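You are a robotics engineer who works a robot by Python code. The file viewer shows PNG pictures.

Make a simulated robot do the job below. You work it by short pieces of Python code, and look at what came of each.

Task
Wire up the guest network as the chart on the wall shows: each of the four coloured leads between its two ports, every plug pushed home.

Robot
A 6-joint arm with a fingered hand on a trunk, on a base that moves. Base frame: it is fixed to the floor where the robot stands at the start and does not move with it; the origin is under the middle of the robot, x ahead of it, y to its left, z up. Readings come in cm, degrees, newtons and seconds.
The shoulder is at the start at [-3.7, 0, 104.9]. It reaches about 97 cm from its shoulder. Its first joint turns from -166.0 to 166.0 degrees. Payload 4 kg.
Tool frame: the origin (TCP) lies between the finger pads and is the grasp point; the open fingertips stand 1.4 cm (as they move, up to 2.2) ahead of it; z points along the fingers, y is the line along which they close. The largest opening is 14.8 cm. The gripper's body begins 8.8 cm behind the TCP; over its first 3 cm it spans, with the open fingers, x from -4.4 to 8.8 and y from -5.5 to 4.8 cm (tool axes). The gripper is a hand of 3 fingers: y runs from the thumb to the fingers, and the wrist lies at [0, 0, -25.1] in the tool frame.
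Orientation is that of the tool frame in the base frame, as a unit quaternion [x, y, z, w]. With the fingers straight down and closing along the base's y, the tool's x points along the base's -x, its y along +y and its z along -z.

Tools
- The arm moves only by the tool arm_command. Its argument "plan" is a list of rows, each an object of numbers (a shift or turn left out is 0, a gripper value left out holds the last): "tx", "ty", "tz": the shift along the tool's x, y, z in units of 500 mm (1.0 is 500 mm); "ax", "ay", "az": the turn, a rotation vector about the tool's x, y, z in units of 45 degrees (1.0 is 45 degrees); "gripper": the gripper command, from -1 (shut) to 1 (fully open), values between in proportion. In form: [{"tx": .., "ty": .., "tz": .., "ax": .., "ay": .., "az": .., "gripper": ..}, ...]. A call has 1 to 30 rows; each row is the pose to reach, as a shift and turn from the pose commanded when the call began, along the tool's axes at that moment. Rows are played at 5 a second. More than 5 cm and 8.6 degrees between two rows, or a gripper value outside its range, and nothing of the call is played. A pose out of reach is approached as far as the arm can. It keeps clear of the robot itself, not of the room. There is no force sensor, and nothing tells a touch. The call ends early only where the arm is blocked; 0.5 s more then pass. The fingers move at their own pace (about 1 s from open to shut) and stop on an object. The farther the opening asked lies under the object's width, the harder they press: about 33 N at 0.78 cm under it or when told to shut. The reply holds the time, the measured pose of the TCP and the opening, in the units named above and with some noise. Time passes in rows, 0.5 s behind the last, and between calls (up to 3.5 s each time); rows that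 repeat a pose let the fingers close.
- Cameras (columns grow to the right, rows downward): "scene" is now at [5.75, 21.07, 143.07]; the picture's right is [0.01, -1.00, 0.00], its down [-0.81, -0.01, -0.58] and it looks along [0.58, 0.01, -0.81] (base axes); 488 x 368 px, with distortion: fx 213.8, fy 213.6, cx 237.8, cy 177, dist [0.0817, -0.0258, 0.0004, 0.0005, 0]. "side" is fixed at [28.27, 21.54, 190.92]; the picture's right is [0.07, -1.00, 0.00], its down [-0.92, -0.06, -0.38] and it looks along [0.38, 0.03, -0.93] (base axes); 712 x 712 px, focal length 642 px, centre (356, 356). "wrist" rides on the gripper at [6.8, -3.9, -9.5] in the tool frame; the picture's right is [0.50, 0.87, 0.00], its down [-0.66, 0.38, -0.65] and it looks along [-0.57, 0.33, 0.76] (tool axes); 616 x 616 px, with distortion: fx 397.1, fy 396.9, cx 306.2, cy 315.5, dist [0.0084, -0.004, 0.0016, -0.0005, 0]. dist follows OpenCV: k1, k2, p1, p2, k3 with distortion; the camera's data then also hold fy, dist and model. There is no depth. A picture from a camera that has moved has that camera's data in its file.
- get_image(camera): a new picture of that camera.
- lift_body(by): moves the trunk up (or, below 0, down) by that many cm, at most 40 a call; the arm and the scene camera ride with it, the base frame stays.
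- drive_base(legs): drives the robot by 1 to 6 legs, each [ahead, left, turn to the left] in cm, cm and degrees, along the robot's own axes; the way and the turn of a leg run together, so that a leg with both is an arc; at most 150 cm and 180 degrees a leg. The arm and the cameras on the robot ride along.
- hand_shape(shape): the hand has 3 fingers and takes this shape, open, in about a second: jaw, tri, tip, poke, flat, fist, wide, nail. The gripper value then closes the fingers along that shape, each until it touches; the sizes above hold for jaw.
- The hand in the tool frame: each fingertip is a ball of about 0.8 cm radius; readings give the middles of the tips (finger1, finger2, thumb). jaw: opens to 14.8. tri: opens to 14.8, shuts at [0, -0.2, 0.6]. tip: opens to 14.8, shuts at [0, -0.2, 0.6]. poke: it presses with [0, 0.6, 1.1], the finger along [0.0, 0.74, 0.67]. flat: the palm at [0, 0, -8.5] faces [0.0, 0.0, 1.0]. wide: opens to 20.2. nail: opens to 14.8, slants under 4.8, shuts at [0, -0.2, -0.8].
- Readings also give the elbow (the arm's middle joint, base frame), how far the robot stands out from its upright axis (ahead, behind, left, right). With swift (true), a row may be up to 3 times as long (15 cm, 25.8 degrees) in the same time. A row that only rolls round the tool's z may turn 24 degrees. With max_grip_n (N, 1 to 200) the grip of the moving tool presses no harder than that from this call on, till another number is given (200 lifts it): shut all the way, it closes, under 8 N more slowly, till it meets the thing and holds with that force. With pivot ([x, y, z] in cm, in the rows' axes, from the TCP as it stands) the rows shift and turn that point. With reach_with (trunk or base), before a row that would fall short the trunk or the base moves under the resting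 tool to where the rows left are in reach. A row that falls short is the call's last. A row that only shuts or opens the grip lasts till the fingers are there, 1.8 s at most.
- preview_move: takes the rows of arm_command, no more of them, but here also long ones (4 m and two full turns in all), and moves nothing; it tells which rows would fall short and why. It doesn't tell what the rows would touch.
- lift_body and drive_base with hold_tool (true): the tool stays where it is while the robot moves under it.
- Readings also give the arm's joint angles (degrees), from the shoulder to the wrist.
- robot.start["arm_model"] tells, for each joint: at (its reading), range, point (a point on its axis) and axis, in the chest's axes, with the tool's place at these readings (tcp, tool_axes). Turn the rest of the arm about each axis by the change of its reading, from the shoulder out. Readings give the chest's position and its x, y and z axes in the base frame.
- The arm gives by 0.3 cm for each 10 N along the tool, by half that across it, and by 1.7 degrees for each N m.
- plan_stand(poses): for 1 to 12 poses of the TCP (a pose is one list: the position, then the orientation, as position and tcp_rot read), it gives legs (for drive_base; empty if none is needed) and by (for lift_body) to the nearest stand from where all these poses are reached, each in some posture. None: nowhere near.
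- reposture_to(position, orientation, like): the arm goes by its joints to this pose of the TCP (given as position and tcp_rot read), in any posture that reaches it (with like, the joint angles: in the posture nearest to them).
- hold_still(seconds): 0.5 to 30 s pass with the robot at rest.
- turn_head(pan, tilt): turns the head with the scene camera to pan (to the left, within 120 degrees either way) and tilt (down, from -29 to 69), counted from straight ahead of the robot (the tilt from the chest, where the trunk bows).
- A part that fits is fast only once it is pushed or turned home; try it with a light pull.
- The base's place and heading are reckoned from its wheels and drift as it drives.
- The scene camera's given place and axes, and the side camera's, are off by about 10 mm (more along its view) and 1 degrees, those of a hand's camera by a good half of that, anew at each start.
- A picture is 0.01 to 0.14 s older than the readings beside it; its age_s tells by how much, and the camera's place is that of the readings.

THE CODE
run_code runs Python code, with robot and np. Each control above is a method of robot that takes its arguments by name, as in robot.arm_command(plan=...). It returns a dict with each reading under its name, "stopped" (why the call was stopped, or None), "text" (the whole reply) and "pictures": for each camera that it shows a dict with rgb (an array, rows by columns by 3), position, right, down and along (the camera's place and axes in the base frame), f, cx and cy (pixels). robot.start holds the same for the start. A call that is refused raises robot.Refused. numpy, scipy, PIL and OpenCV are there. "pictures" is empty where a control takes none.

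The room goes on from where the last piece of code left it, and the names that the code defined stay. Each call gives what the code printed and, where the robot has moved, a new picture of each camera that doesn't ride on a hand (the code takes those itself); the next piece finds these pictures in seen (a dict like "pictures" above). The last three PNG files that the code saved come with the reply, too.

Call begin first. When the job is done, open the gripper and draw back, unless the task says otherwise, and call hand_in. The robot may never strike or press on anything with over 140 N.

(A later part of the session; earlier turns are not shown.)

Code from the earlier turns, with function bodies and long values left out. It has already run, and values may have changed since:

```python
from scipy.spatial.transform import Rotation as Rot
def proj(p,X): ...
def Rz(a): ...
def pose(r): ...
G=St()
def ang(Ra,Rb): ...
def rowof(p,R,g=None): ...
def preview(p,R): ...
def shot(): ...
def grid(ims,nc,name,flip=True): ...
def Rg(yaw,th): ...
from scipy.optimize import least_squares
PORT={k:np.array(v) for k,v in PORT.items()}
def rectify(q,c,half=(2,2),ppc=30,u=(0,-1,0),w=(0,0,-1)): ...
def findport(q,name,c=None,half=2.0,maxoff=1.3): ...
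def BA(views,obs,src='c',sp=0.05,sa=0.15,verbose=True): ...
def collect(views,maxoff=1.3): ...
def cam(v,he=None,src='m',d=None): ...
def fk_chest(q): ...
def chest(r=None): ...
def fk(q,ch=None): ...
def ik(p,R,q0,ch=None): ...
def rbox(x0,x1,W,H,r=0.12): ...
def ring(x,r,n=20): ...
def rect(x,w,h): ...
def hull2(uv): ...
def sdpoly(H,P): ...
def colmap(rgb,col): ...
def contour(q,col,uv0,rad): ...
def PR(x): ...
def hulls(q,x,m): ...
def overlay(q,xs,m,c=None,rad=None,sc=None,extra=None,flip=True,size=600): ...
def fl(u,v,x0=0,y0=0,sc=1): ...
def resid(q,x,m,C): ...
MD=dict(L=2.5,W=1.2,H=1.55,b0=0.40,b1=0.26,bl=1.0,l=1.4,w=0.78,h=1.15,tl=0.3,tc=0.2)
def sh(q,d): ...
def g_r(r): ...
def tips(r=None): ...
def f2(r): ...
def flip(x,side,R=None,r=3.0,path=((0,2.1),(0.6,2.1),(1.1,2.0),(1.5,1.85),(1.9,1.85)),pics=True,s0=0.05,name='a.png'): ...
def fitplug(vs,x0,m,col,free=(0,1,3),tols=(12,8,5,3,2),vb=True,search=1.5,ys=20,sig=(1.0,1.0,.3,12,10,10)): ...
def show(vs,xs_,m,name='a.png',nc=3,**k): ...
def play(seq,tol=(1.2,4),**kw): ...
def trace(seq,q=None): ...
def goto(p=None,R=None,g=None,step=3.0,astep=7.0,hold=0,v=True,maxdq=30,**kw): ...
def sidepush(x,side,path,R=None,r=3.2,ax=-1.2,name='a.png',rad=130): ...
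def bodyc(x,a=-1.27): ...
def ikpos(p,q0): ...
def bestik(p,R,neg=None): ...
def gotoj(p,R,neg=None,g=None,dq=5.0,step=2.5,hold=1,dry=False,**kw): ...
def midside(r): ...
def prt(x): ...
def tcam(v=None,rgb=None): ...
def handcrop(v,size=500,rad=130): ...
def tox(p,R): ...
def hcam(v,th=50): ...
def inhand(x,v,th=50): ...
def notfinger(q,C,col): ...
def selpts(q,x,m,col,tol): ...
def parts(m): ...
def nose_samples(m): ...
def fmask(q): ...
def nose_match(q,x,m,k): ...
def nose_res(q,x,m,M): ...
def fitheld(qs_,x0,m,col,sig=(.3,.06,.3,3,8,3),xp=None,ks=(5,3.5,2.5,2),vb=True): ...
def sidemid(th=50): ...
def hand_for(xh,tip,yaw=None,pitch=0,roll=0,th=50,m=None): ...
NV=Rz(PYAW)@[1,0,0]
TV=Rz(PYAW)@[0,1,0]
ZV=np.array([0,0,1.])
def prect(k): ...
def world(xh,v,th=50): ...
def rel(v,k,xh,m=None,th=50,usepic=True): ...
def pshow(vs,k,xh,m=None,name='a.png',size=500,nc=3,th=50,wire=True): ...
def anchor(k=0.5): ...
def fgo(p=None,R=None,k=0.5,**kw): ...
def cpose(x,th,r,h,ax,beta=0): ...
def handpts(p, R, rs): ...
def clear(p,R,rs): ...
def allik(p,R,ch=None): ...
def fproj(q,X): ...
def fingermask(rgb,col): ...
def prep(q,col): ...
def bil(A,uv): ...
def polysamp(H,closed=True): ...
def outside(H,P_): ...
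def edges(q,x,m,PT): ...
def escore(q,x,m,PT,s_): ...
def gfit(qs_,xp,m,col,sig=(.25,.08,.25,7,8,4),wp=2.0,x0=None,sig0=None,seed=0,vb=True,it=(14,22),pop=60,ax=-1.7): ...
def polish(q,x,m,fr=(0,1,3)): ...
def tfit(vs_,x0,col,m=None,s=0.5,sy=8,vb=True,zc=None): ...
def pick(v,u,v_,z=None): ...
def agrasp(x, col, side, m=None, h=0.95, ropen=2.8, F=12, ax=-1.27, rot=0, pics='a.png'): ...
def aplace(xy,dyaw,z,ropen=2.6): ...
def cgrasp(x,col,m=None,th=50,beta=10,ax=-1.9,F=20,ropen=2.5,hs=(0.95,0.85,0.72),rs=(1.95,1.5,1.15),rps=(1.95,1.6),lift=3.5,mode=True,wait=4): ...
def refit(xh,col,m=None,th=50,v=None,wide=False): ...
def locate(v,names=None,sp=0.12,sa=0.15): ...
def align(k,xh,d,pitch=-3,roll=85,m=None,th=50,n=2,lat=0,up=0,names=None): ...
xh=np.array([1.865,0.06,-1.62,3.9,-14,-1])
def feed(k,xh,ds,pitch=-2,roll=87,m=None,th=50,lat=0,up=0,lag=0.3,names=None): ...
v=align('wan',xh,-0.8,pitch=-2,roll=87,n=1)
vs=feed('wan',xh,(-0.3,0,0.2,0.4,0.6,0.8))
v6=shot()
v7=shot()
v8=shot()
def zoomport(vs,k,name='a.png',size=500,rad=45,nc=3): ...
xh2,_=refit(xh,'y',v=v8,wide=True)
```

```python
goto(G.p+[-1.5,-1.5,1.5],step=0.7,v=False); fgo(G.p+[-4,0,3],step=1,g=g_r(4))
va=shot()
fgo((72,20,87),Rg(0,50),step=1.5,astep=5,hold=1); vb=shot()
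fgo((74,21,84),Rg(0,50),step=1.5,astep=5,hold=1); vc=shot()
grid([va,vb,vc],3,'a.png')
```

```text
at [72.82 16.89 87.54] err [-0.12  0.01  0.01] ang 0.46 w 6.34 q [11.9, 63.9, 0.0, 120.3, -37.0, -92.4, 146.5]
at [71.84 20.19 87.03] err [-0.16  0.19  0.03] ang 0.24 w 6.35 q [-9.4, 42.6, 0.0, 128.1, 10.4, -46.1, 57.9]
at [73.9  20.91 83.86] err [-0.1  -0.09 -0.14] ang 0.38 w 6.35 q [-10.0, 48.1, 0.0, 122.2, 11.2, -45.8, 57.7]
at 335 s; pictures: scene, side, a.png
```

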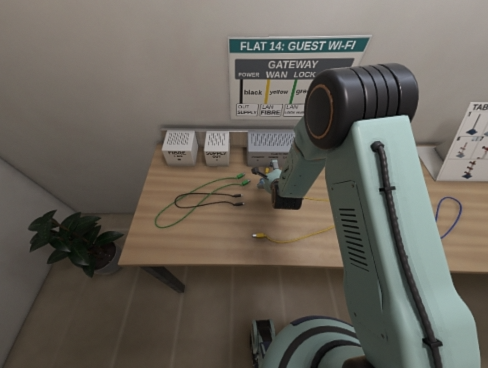

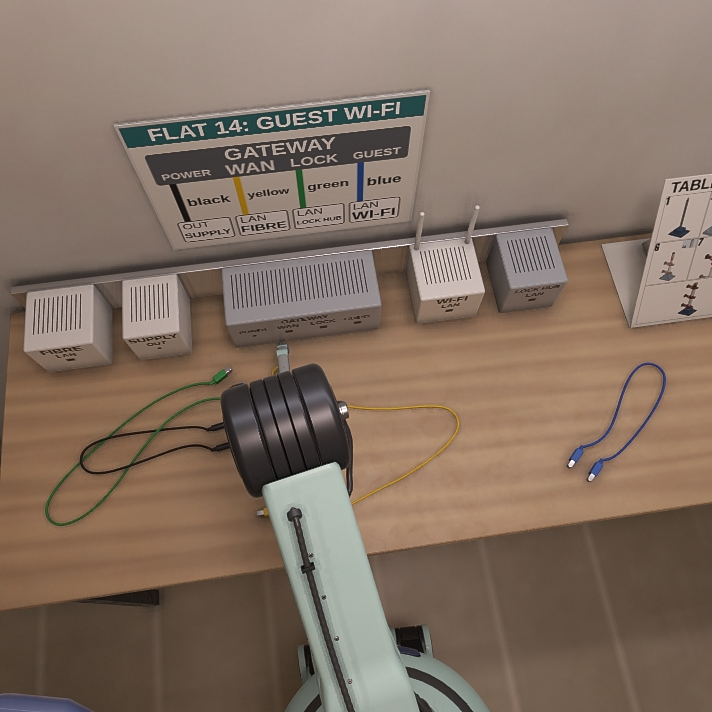

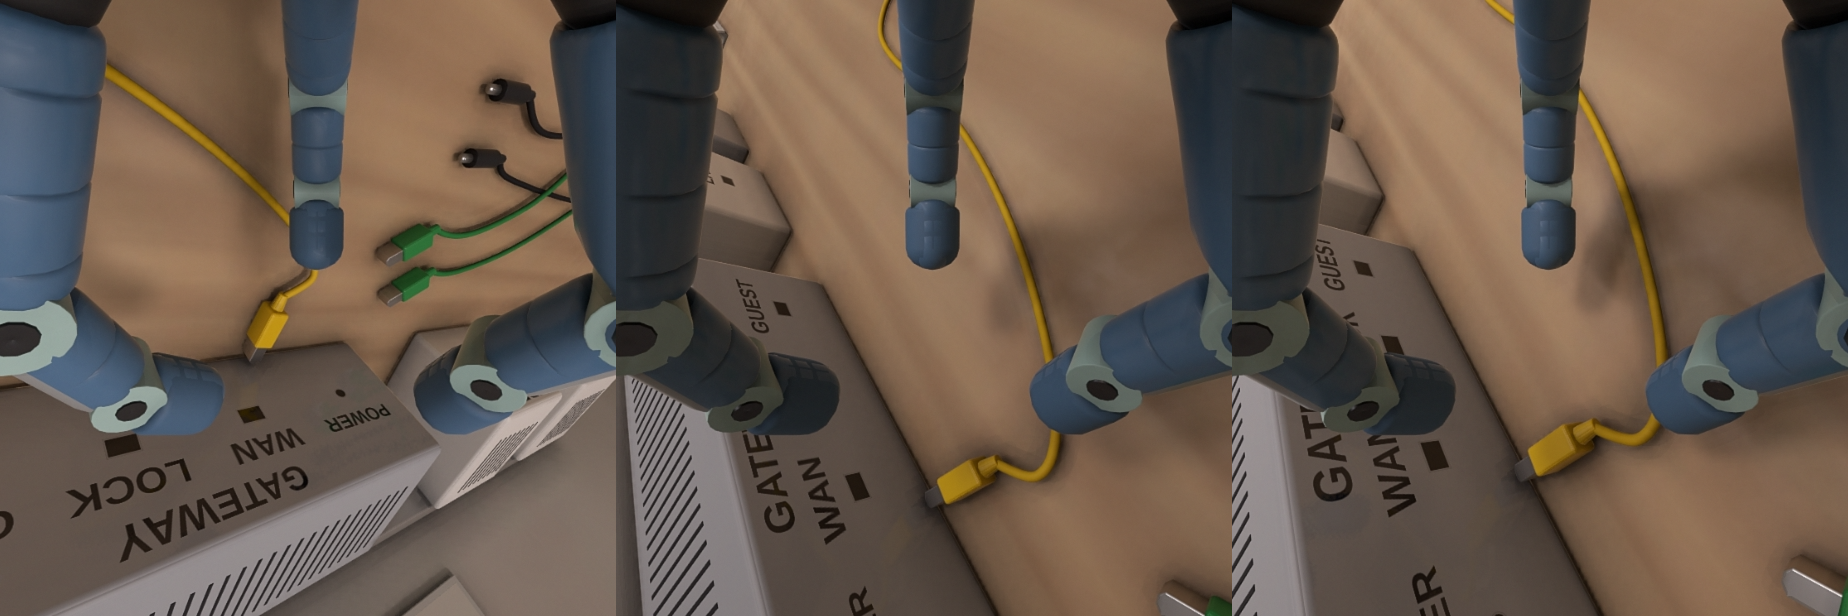

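```python
a=pick(vc,305,462);b=pick(vc,345,438); x=np.r_[a,np.degrees(np.arctan2(*(a-b)[[1,0]])),0,0]
x=tfit([va,vb,vc],x,'y')
xf=x.copy();xf[5]=90;xf[2]-=0.1
xf=gfit([cam(v) for v in(va,vb,vc)],xf,MD,'y',sig=(.3,.3,0,6,0,0),it=(6,8),pop=32)
show([va,vb,vc],[x,xf],MD)
```

```text
gfit [ 81.29  21.51  78.71 -11.29   0.     0.  ] tip [82.61 21.25 78.71] score 226.6
gfit [81.4  21.55 78.61 -9.65  0.   90.  ] tip [82.73 21.32 78.61] score 140.8
at 335 s; pictures: a.png
```

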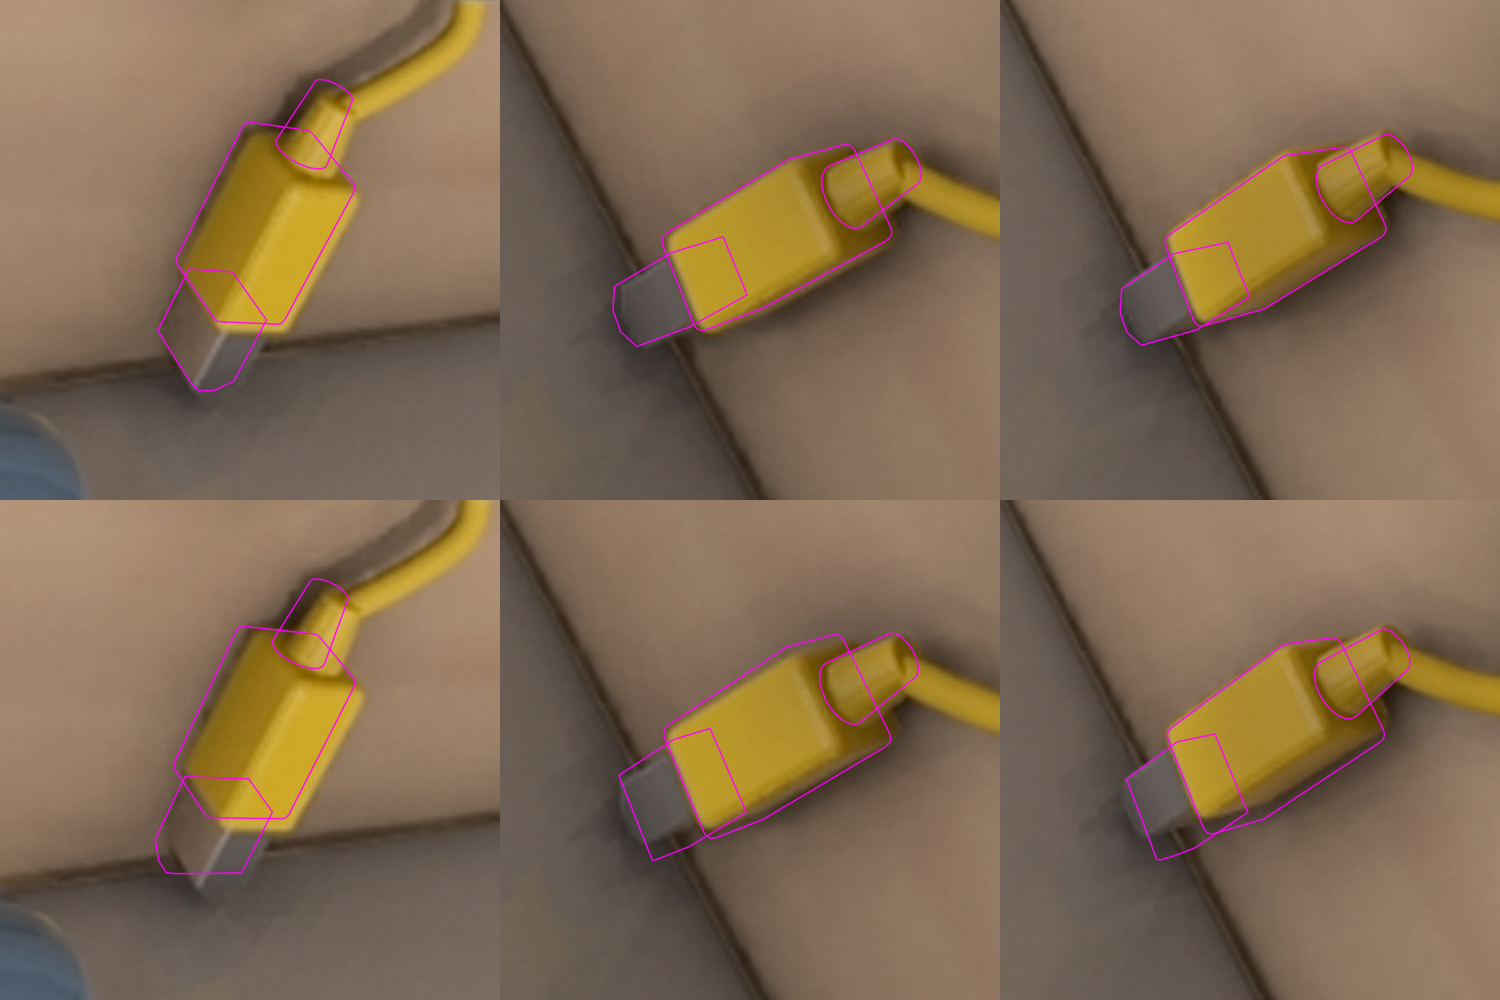

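```python
y1=x; fail=vs+[locate(v6)]; xa=xh.copy(); rs_=[]
for v in fail:
    xa=gfit([hcam(v)],xa,MD,'y',sig=(.3,.2,.3,8,10,8),sig0=(.1,.06,.1,2,4,3),it=(8,18),vb=False); a=rel(v,'wan',xa,usepic=False); print(xa,a[0],a[1]); rs_.append(xa)
grid([overlay(hcam(v),xa,MD,size=500,rad=80) for v,xa in list(zip(fail,rs_))[1:]],3,'a.png',False)
```

```text
[  1.88   0.03  -1.66   3.94 -14.26  -7.15] [-0.19 -0.02 -0.15] [ 0.26 -2.07 80.61]
[  1.86   0.05  -1.65   3.68 -15.1   -6.33] [ 0.04  0.   -0.08] [ 1.09 -2.39 81.58]
[  1.86   0.07  -1.66   4.3  -15.16  -6.37] [ 0.11 -0.01  0.03] [ 1.24 -1.71 81.26]
[  1.8    0.06  -1.66   2.96 -17.05  -6.84] [ 0.19  0.04 -0.05] [ 3.08 -3.15 81.23]
[  1.68   0.12  -1.61   5.68 -16.72  -1.66] [ 0.24  0.09 -0.07] [ 2.79 -0.68 85.79]
[  1.64   0.13  -1.63   7.19 -16.76   4.4 ] [ 0.27  0.08 -0.09] [ 2.96  0.7  91.48]
[  1.65   0.13  -1.64   7.21 -16.78   4.49] [ 0.27  0.08 -0.09] [ 2.98  0.71 91.56]
at 335 s; pictures: a.png
```

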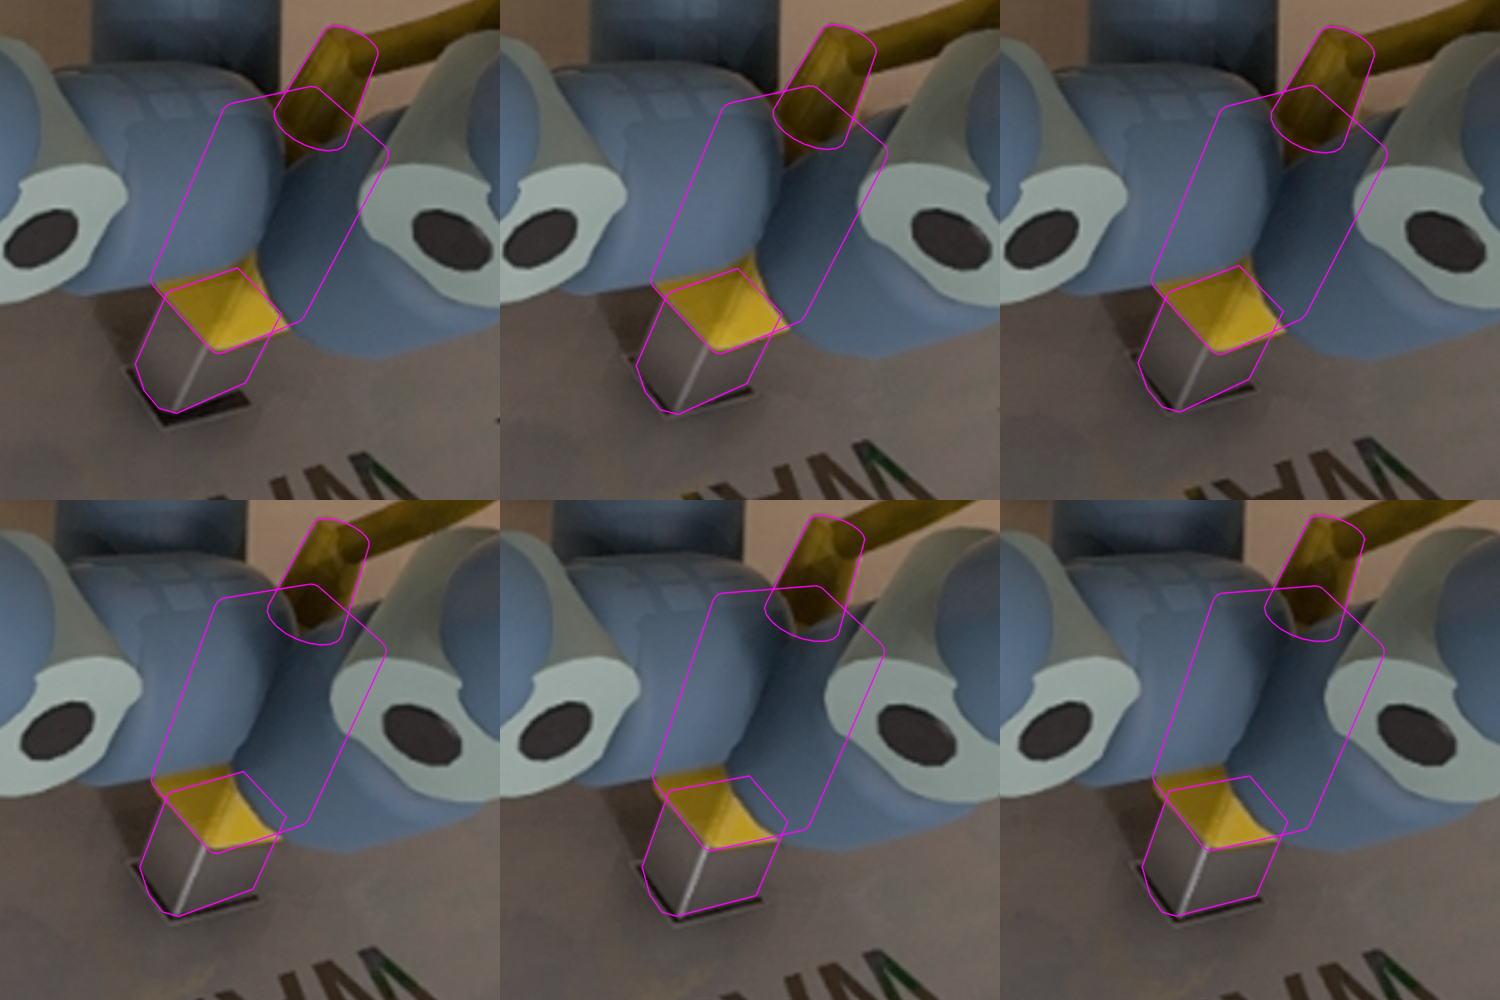

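```python
def hstate(xh,th=50):
    t=np.array(G.last['fingertips'])@Rg(0,th).T; return np.round((t-xh[:3])@PR(xh),2).ravel()
def cdown(x,col,m=None,th=50,beta=0,ax=-1.8,ropen=2.25,mode=True,press=0.2,lat=0):
    m=m or MD
    p,R=cpose(x,th,ropen,0.95,ax-0.1,beta)
    if ang(R,G.R)>15 or (G.last['joint angles'][5]<0)!=mode: gotoj(p+[0,0,5]-2*Rz(x[3])[:,0],R,neg=mode,g=g_r(ropen)); anchor(0.7)
    fgo(p+[0,0,2.0],R,g=g_r(ropen),hold=2,v=False)
    fgo(p+[0,0,0.15],R,step=0.7,hold=1,v=False,k=0.4); vb=shot()
    x=tfit([vb],x,col,m,s=0.4); off=vb['pc']-vb['pt']; off[2]*=0.5
    p,R=cpose(x,th,1.6,0.8,ax,beta); p=p+off+lat*Rz(x[3])[:,1]; p[2]=cpose(x,th,ropen,0.8-press,ax,beta)[0][2]+off[2]
    r=goto(p,R,step=0.2,hold=1,v=False); print('down',pose(r)[0]-p+off,((tips()-x[:3])@PR(x)).ravel())
    return x,[vb,shot()]
x,vs=cdown(y1,'y',beta=4)
r=goto(G.p-[0,0,0.15],g=g_r(1.0),hold=4,max_grip_n=6,v=False); print('shut',r['grip_width'],pose(r)[0]-G.p,((tips()-x[:3])@PR(x)).ravel()); vs.append(shot())
x0=inhand(x,vs[-1]); print(x0)
goto(G.p+[-0.2,0,1.2],step=0.3,v=False); goto(G.p+[-7,0,2.5],step=1,v=False)
xh=x0; out=[]
for i in range(3):
    v=shot(); xh=gfit([hcam(v)],xh,MD,'y',it=(10,16) if i==0 else(4,14),sig0=None if i==0 else(.1,.05,.1,2,3,2)); print(G.last['t'],G.last['grip_width'],hstate(xh)); out.append(overlay(hcam(v),xh,MD,size=500,rad=85))
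    if i<2: G.last=robot.hold_still(seconds=5)
grid([handcrop(v) for v in vs]+out,3,'a.png',False)
```

```text
at [77.72 22.09 85.31] err [-0.02 -0.1  -0.01] ang 0.29 w 2.92 q [-17.0, 48.7, 0.0, 112.4, 40.9, -40.2, 46.9]
gfit [ 81.24  21.55  78.71 -10.53   0.     0.  ] tip [82.57 21.3  78.71] score 493.9
down [-0.18 -0.09  0.2 ] [ 0.04 -0.31  2.73 -2.24 -2.01  0.28 -2.05  1.78  0.24]
shut 1.16 [ 0.03  0.12 -0.02] [-1.03 -0.15  1.61 -1.75 -1.31  0.38 -1.6   1.18  0.32]
[ 1.65  0.04 -1.26  3.95  0.16  0.01]
gfit [ 1.9   0.07 -1.25  4.34 -7.03 -1.34] tip [ 3.23  0.17 -1.42] score 266.5
344.3 1.19 [-1.43 -0.    1.37 -1.95 -1.18  0.15 -1.77  1.28  0.2 ]
gfit [ 1.91  0.04 -1.25  3.34 -5.97 -0.11] tip [ 3.25  0.12 -1.39] score 261.1
349.3 1.2 [-1.4   0.15  1.51 -2.   -1.17  0.08 -1.8   1.28  0.19]
gfit [ 1.9   0.07 -1.25  4.09 -7.18  0.93] tip [ 3.24  0.17 -1.42] score 264.6
354.3 1.18 [-1.53  0.11  1.42 -1.89 -1.15  0.08 -1.78  1.28  0.14]
at 354 s; pictures: scene, side, a.png
```

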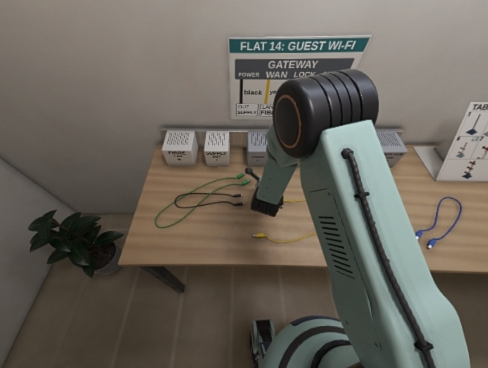

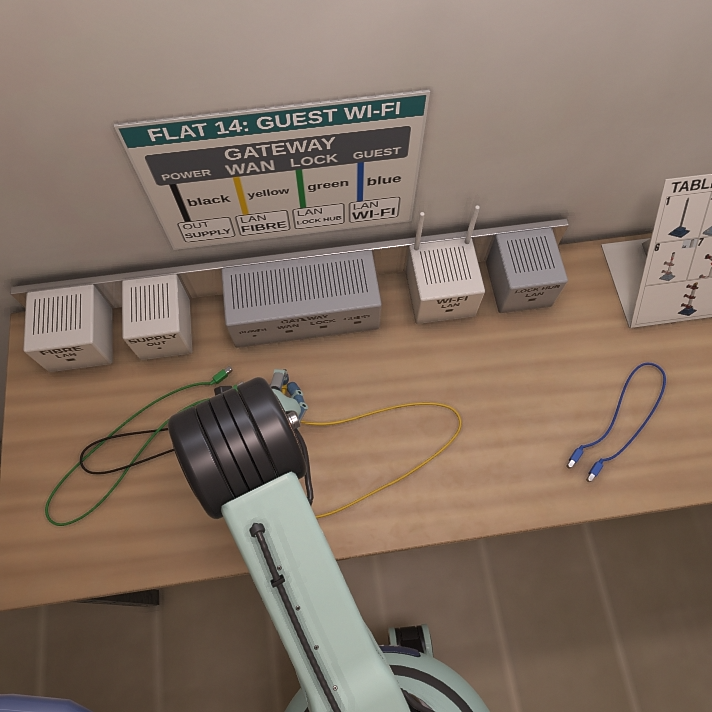

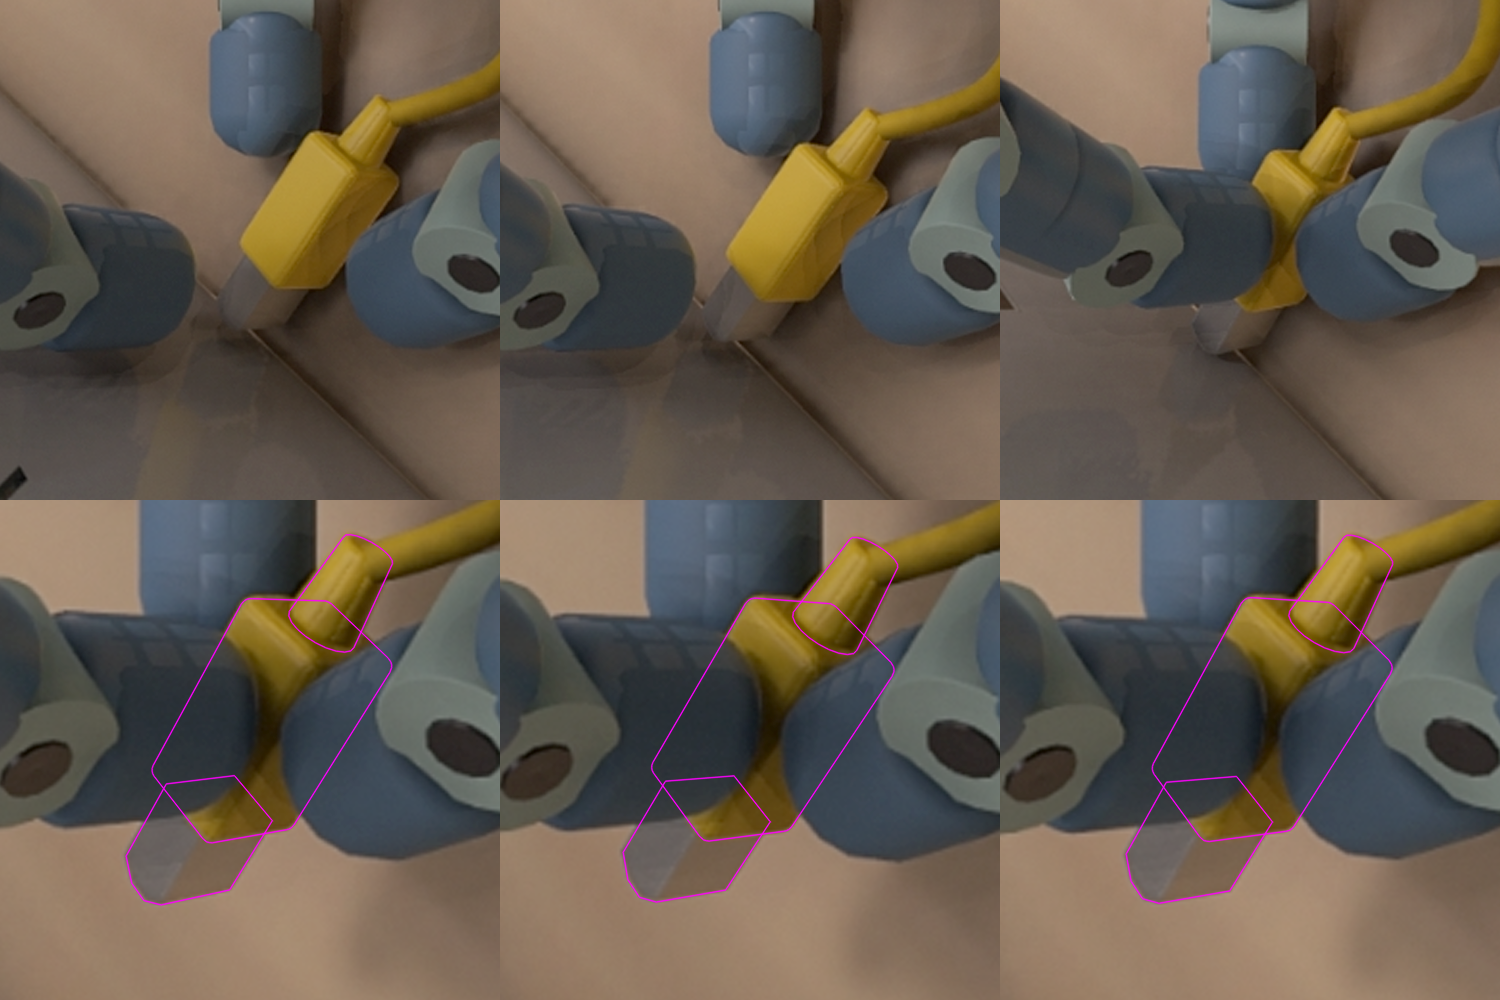

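```python
xh=np.array([1.9,0.06,-1.25,3.9,-6.8,0]); PIT=-2.5;ROL=89
p,R=hand_for(xh,PORT['wan']+1.35*NV,pitch=PIT,roll=ROL); print(R[:,2],clear(p,R,[.6,1.35,1.4]))
p,R=hand_for(xh,PORT['wan']-7*NV+[0,0,3],pitch=PIT,roll=ROL)
goto(G.p+[0,0,1.5],v=False); fgo(p,R,step=1.5,astep=4,hold=2)
xa,va=refit(xh,'y'); print(hstate(xa))
v=align('wan',xh,-2.0,pitch=PIT,roll=ROL,up=0.8,n=1)
v=align('wan',xh,-1.3,pitch=PIT,roll=ROL,n=2)
vs=feed('wan',xh,(-0.5,-0.15),pitch=PIT,roll=ROL)
xb,_=refit(xh,'y',v=vs[-1]); print(rel(vs[-1],'wan',xb,usepic=False))
zoomport([v]+vs,'wan'); pshow([locate(va),vs[-1]],'wan',xh,name='b.png',size=700,nc=2)
```

```text
[ 0.84  0.53 -0.1 ] low 0.21 (part 6) front -0.33 (part 0)
at [72.4  18.66 86.04] err [-0.02  0.06  0.  ] ang 0.15 w 1.01 q [12.9, 66.2, 0.0, 116.5, -45.1, -90.9, 148.2]
gfit [  1.99   0.04  -1.34   5.3  -10.77  -4.34] tip [ 3.31  0.17 -1.59] score 167.7
[-1.5   0.12  1.46 -1.99 -1.1   0.19 -1.86  1.34  0.22]
rel [-1.87 -0.09  0.87] [-0.27 -2.61 89.11] ['lock', 'wan', 'power'] [ 0.04 -0.15 -0.06] meas-cmd [0.08 0.07 0.14]
rel [-1.21  0.1  -0.01] [-0.27 -2.51 89.09] ['lock', 'wan', 'power'] [ 0.2  -0.18 -0.05] meas-cmd [-0.11  0.29  0.04]
rel [-1.32  0.03 -0.  ] [ 0.31 -2.51 89.11] ['lock', 'wan'] [ 0.19 -0.25 -0.02] meas-cmd [-0.21  0.26  0.02]
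-0.5 [-0.56 -0.03 -0.04] [-0.36 -2.51 88.45] ['lock', 'wan', 'power'] w 1.0
-0.15 [-0.19  0.   -0.09] [-0.27 -2.57 88.49] ['lock', 'power'] w 1.0
gfit [  1.96   0.04  -1.33   5.   -10.97  -4.99] tip [ 3.28  0.15 -1.59] score 183.7
(array([-0.12,  0.17, -0.09]), array([ 3.94, -1.6 , 83.48]), False)
at 367 s; pictures: scene, side, a.png, b.png
```

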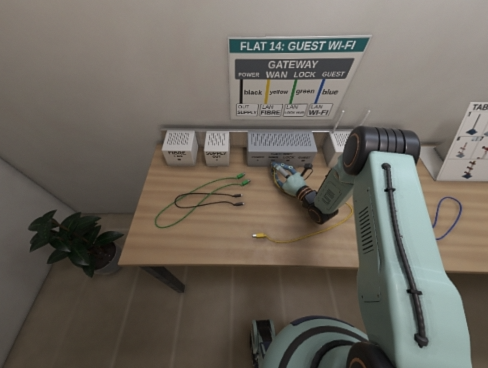

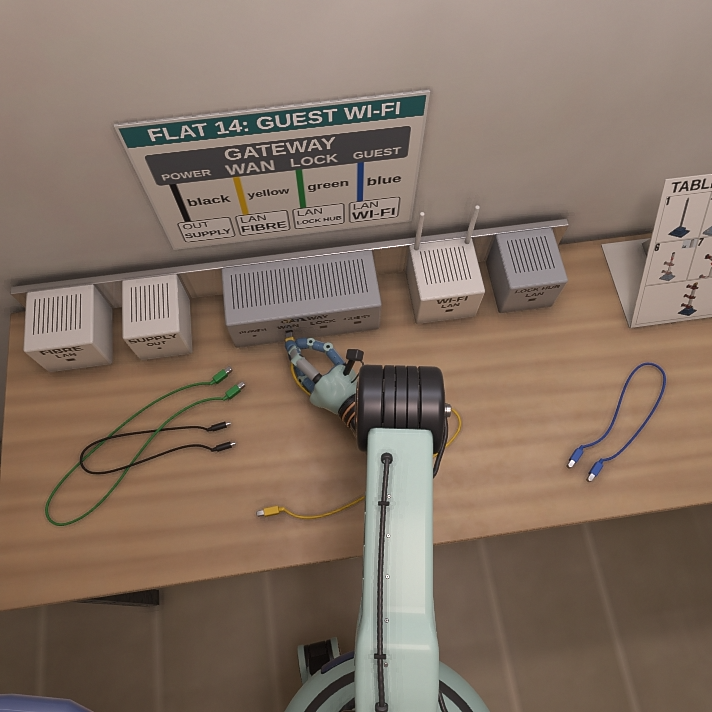

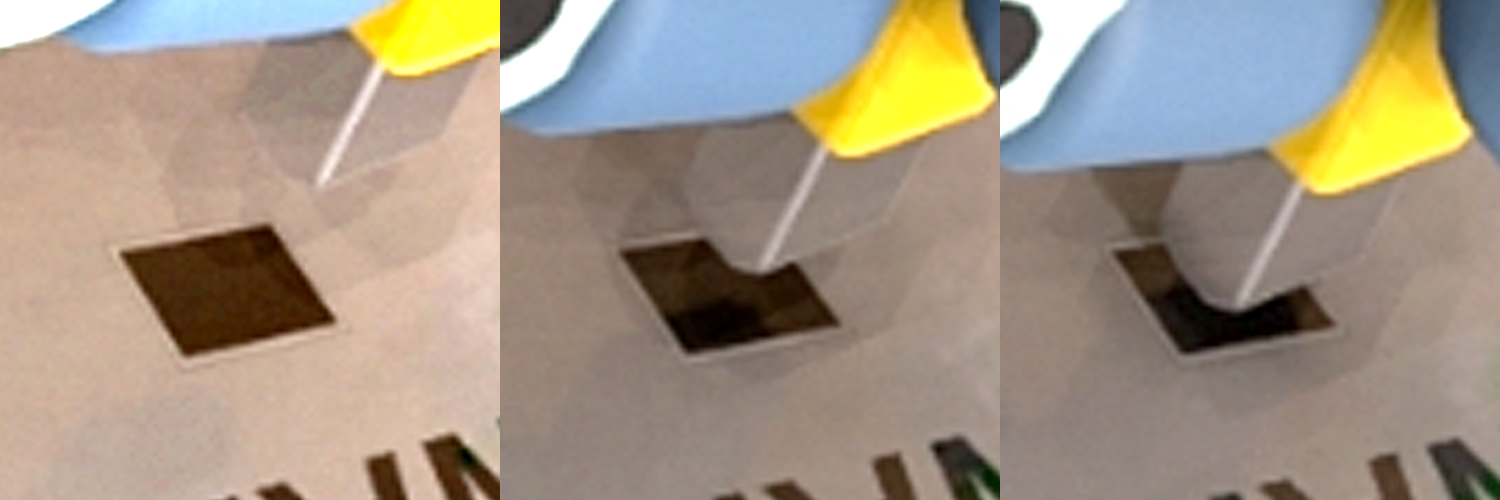

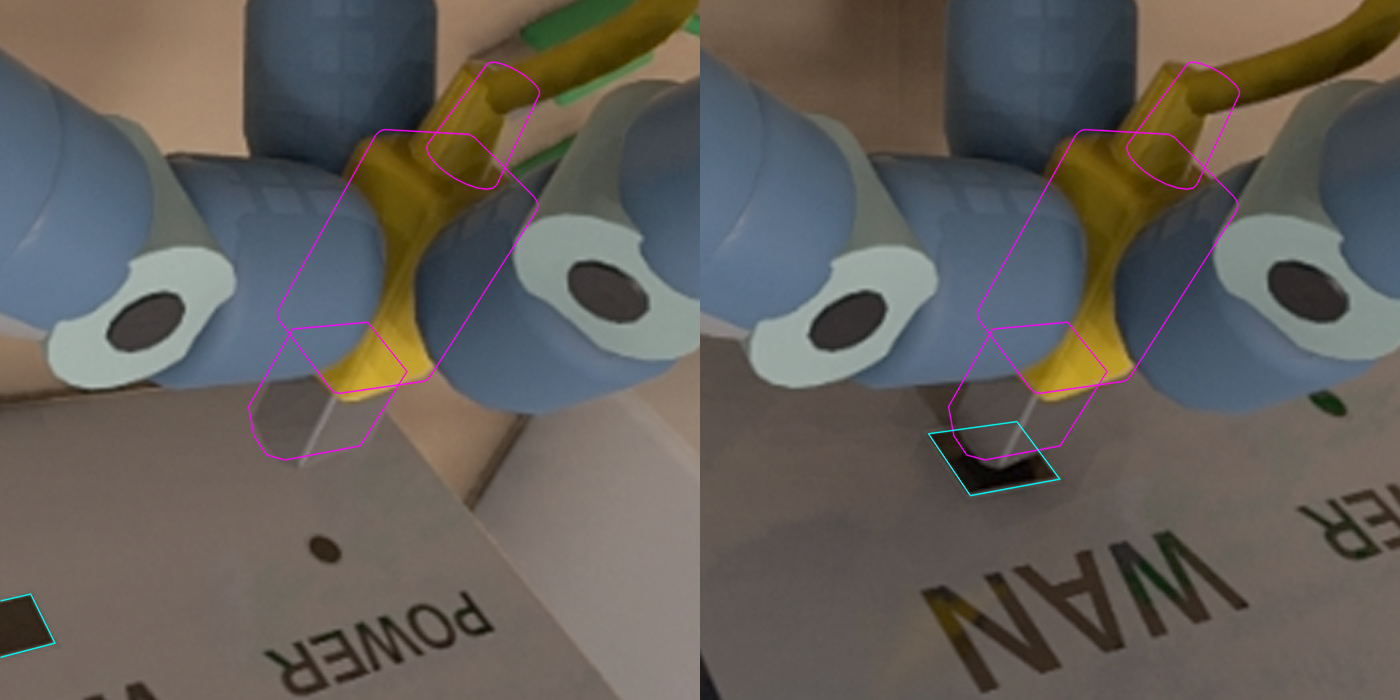

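```python
xh=(xa+xb)/2; PIT=-3;ROL=89
p,R=hand_for(xh,PORT['wan']+1.35*NV,pitch=PIT,roll=ROL); print(R[:,2],clear(p,R,[.6,1.35,1.4]))
goto(G.p-1.1*NV,step=0.4,v=False)
v=align('wan',xh,-1.3,pitch=PIT,roll=ROL,up=0.4,n=1)
v=align('wan',xh,-1.2,pitch=PIT,roll=ROL,n=2); print(G.last['fingertips'])
vs=feed('wan',xh,(-0.5,-0.1),pitch=PIT,roll=ROL)
xb,_=refit(xh,'y',v=vs[-1]); print(rel(vs[-1],'wan',xb,usepic=False))
zoomport([v]+vs,'wan'); pshow([v,vs[-1]],'wan',xh,name='b.png',size=700,nc=2)
```

```text
[ 0.88  0.47 -0.08] low 0.41 (part 6) front -0.51 (part 0)
rel [-1.35 -0.14  0.34] [ 0.07 -2.95 88.73] ['lock', 'wan'] [-0.05 -0.16  0.06] meas-cmd [-0.    0.02 -0.12]
rel [-1.26  0.06 -0.01] [-0.19 -2.82 89.18] ['lock', 'wan'] [ 0.17 -0.19 -0.02] meas-cmd [-0.23  0.26 -0.  ]
rel [-1.24  0.03  0.03] [-0.14 -2.79 89.08] ['lock', 'wan'] [ 0.17 -0.19 -0.  ] meas-cmd [-0.21  0.23  0.02]
[[0.75, 0.25, 0.35], [-0.96, 0.84, 0.6], [0.07, -1.37, 0.61]]
-0.5 [-0.45 -0.05 -0.  ] [-0.17 -3.29 88.95] ['lock'] w 1.0
-0.1 [-0.1  -0.05  0.01] [-0.06 -3.23 88.98] ['lock'] w 1.0
gfit [  1.99   0.02  -1.38   5.08 -11.21  -9.25] tip [ 3.31  0.14 -1.65] score 191.6
(array([-0.08,  0.01, -0.02]), array([ 0.27, -3.28, 84.43]), False)
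at 372 s; pictures: scene, side, a.png, b.png
```

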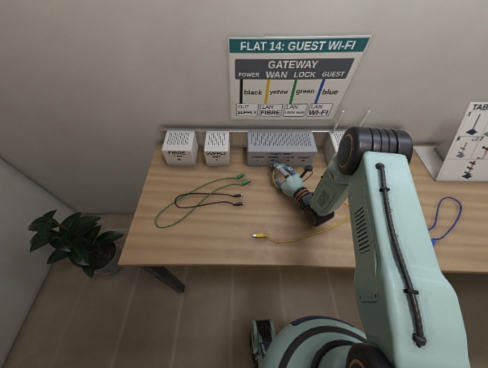

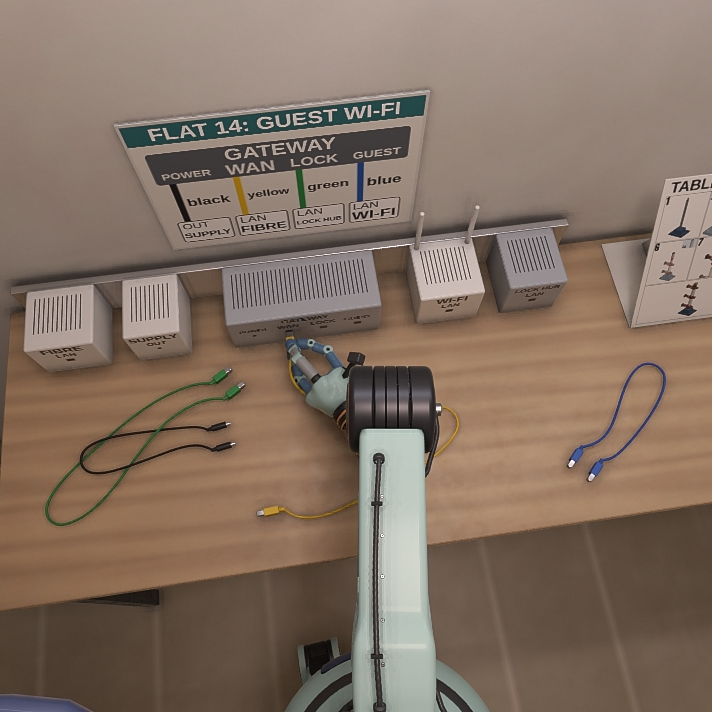

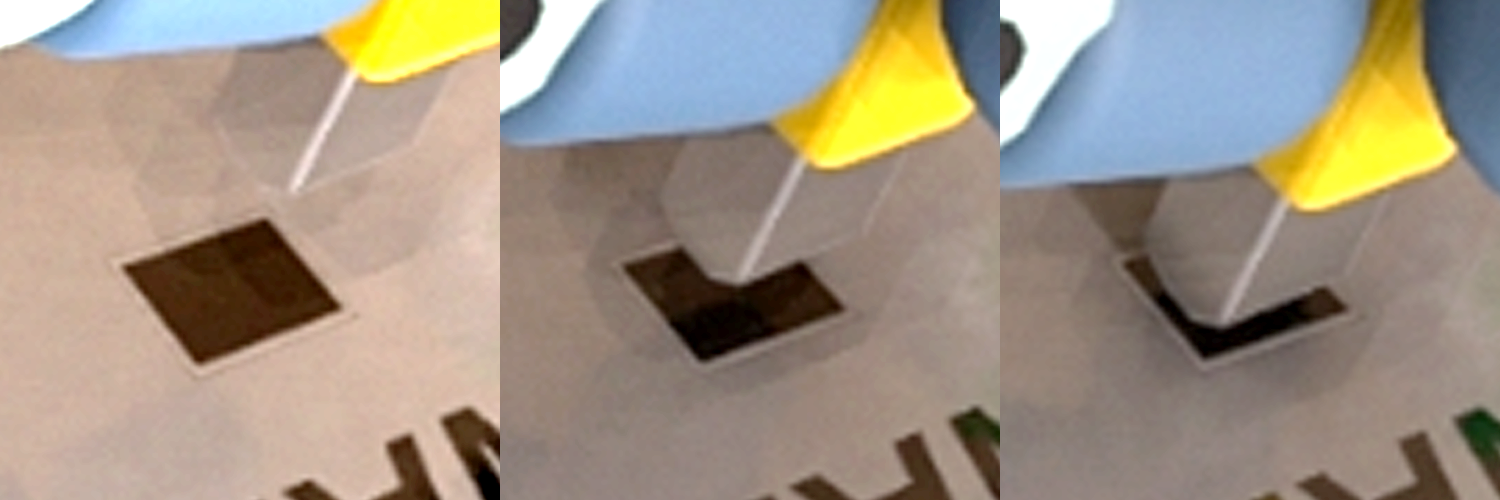

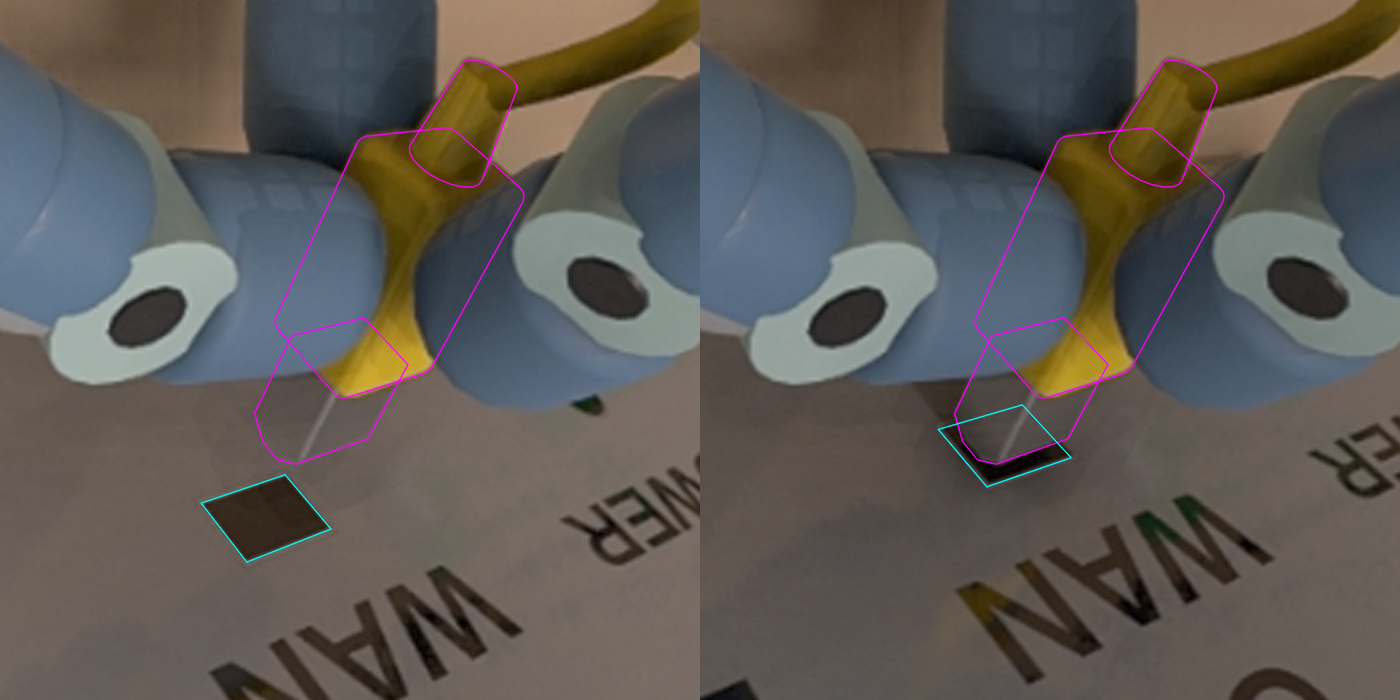

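```python
vs=feed('wan',xh,(0.1,0.3,0.5,0.7),pitch=PIT,roll=ROL+1,lat=0.02)
xb,_=refit(xh,'y',v=vs[-1]); print(rel(vs[-1],'wan',xb,usepic=False),hstate(xb))
zoomport(vs,'wan',nc=4,size=450); pshow(vs[-2:],'wan',xh,name='b.png',size=700,nc=2)
```

```text
0.1 [ 0.13 -0.04  0.03] [ 0.02 -3.3  89.8 ] ['lock'] w 1.0
0.3 [ 0.38  0.   -0.07] [ 0.01 -3.3  89.77] ['lock'] w 1.0
0.5 [ 0.48 -0.   -0.08] [ 0.08 -3.4  89.74] ['lock'] w 1.01
0.7 [ 0.54 -0.05  0.01] [ 0.07 -3.28 89.85] ['lock'] w 1.04
gfit [  1.89   0.02  -1.39   5.47 -11.14  -7.  ] tip [ 3.21  0.14 -1.65] score 140.5
(array([0.47, 0.03, 0.01]), array([ 0.32, -2.94, 87.47]), False) [-1.52 -0.04  1.48 -1.9  -1.09  0.2  -1.77  1.34  0.35]
at 374 s; pictures: scene, side, a.png, b.png
```

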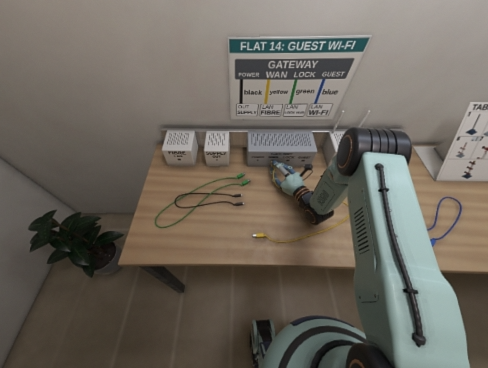

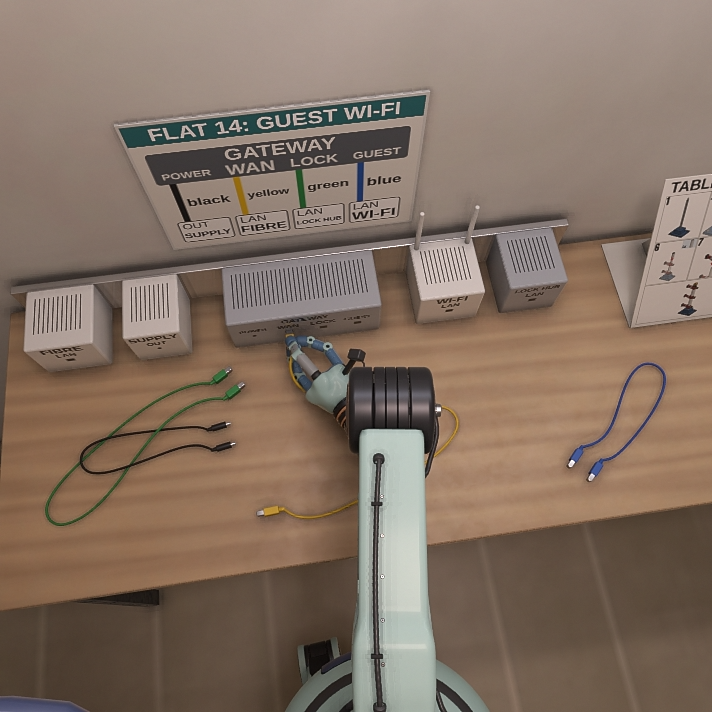

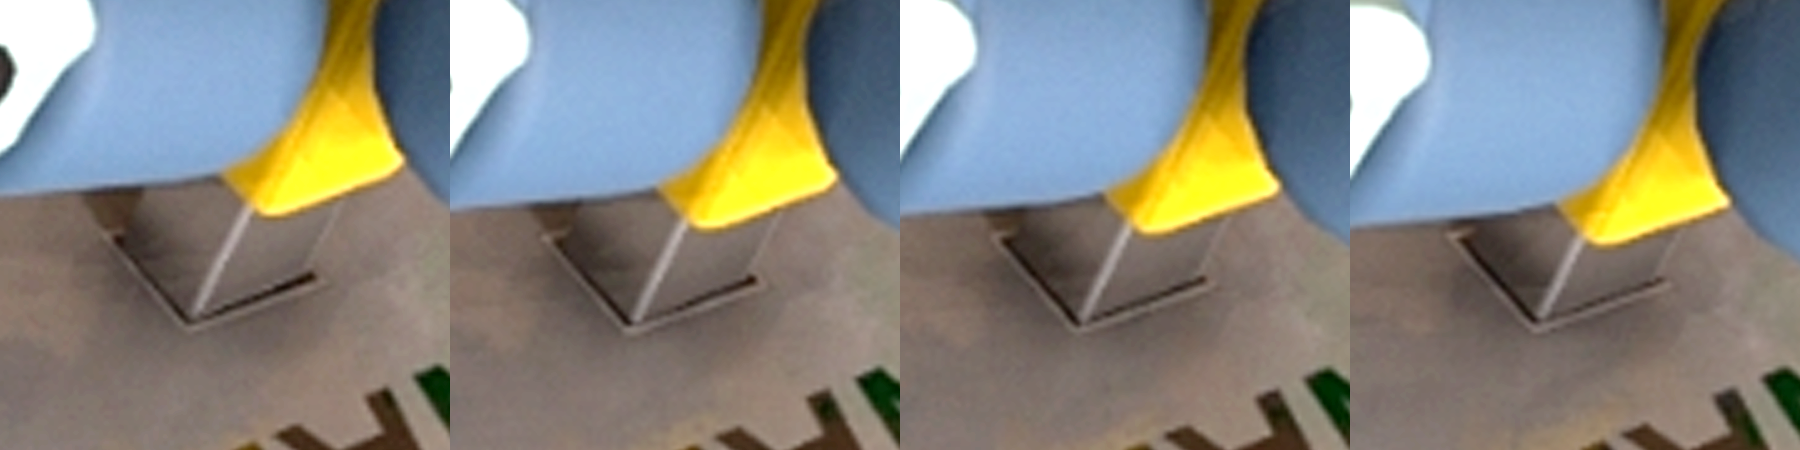

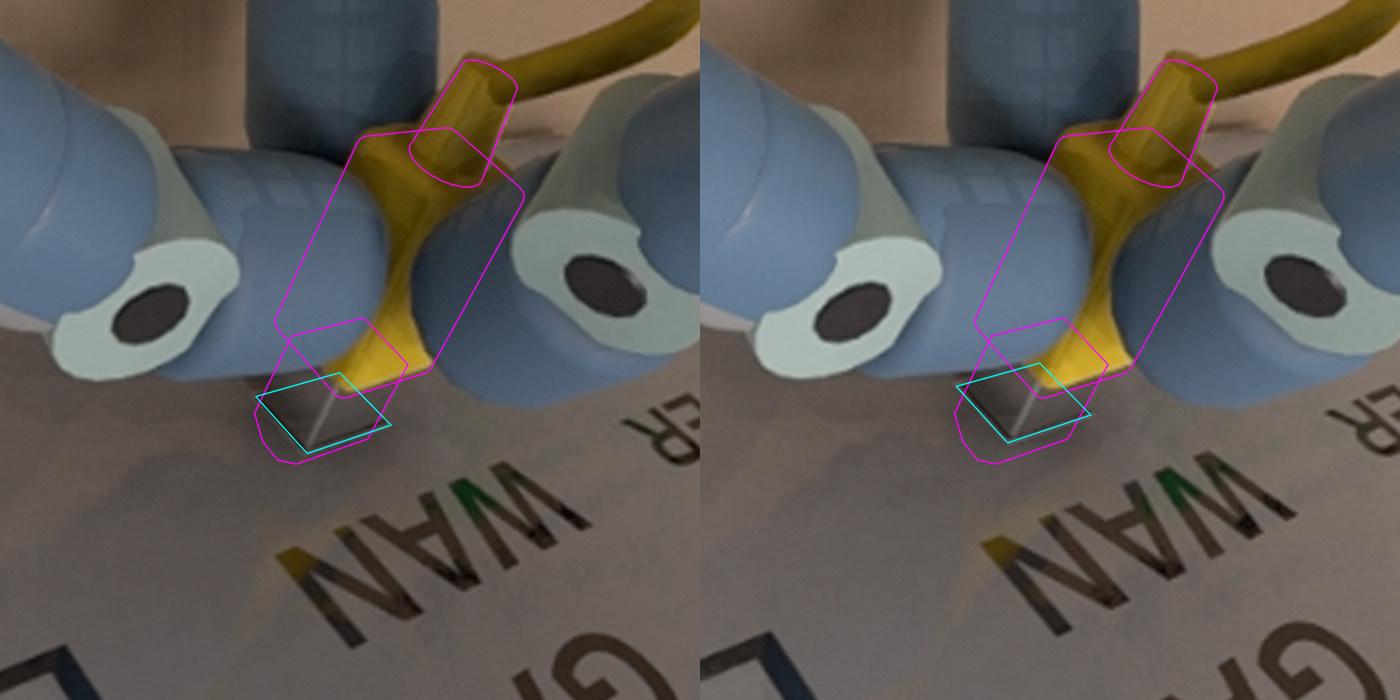

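```python
goto(hold=1,max_grip_n=14,v=False)
vs=feed('wan',xh,(0.9,1.1,1.3,1.5),pitch=-1.5,roll=90,lat=0.02,lag=0.4)
print(G.last['fingertips'])
zoomport(vs,'wan',nc=4,size=450); pshow(vs[-2:],'wan',xh,name='b.png',size=700,nc=2)
```

```text
0.9 [ 0.86 -0.13  0.  ] [-0.14 -1.8  89.8 ] ['lock'] w 0.97
1.1 [ 0.91 -0.19  0.07] [-0.14 -1.83 89.88] ['lock'] w 0.97
1.3 [ 1.04 -0.2   0.02] [-0.23 -1.85 89.74] ['lock'] w 0.98
1.5 [ 1.13 -0.22  0.  ] [-0.03 -1.88 89.77] ['lock'] w 0.97
[[0.54, 0.36, 0.17], [-0.88, 0.81, 0.57], [0.01, -1.34, 0.52]]
at 377 s; pictures: scene, side, a.png, b.png
```

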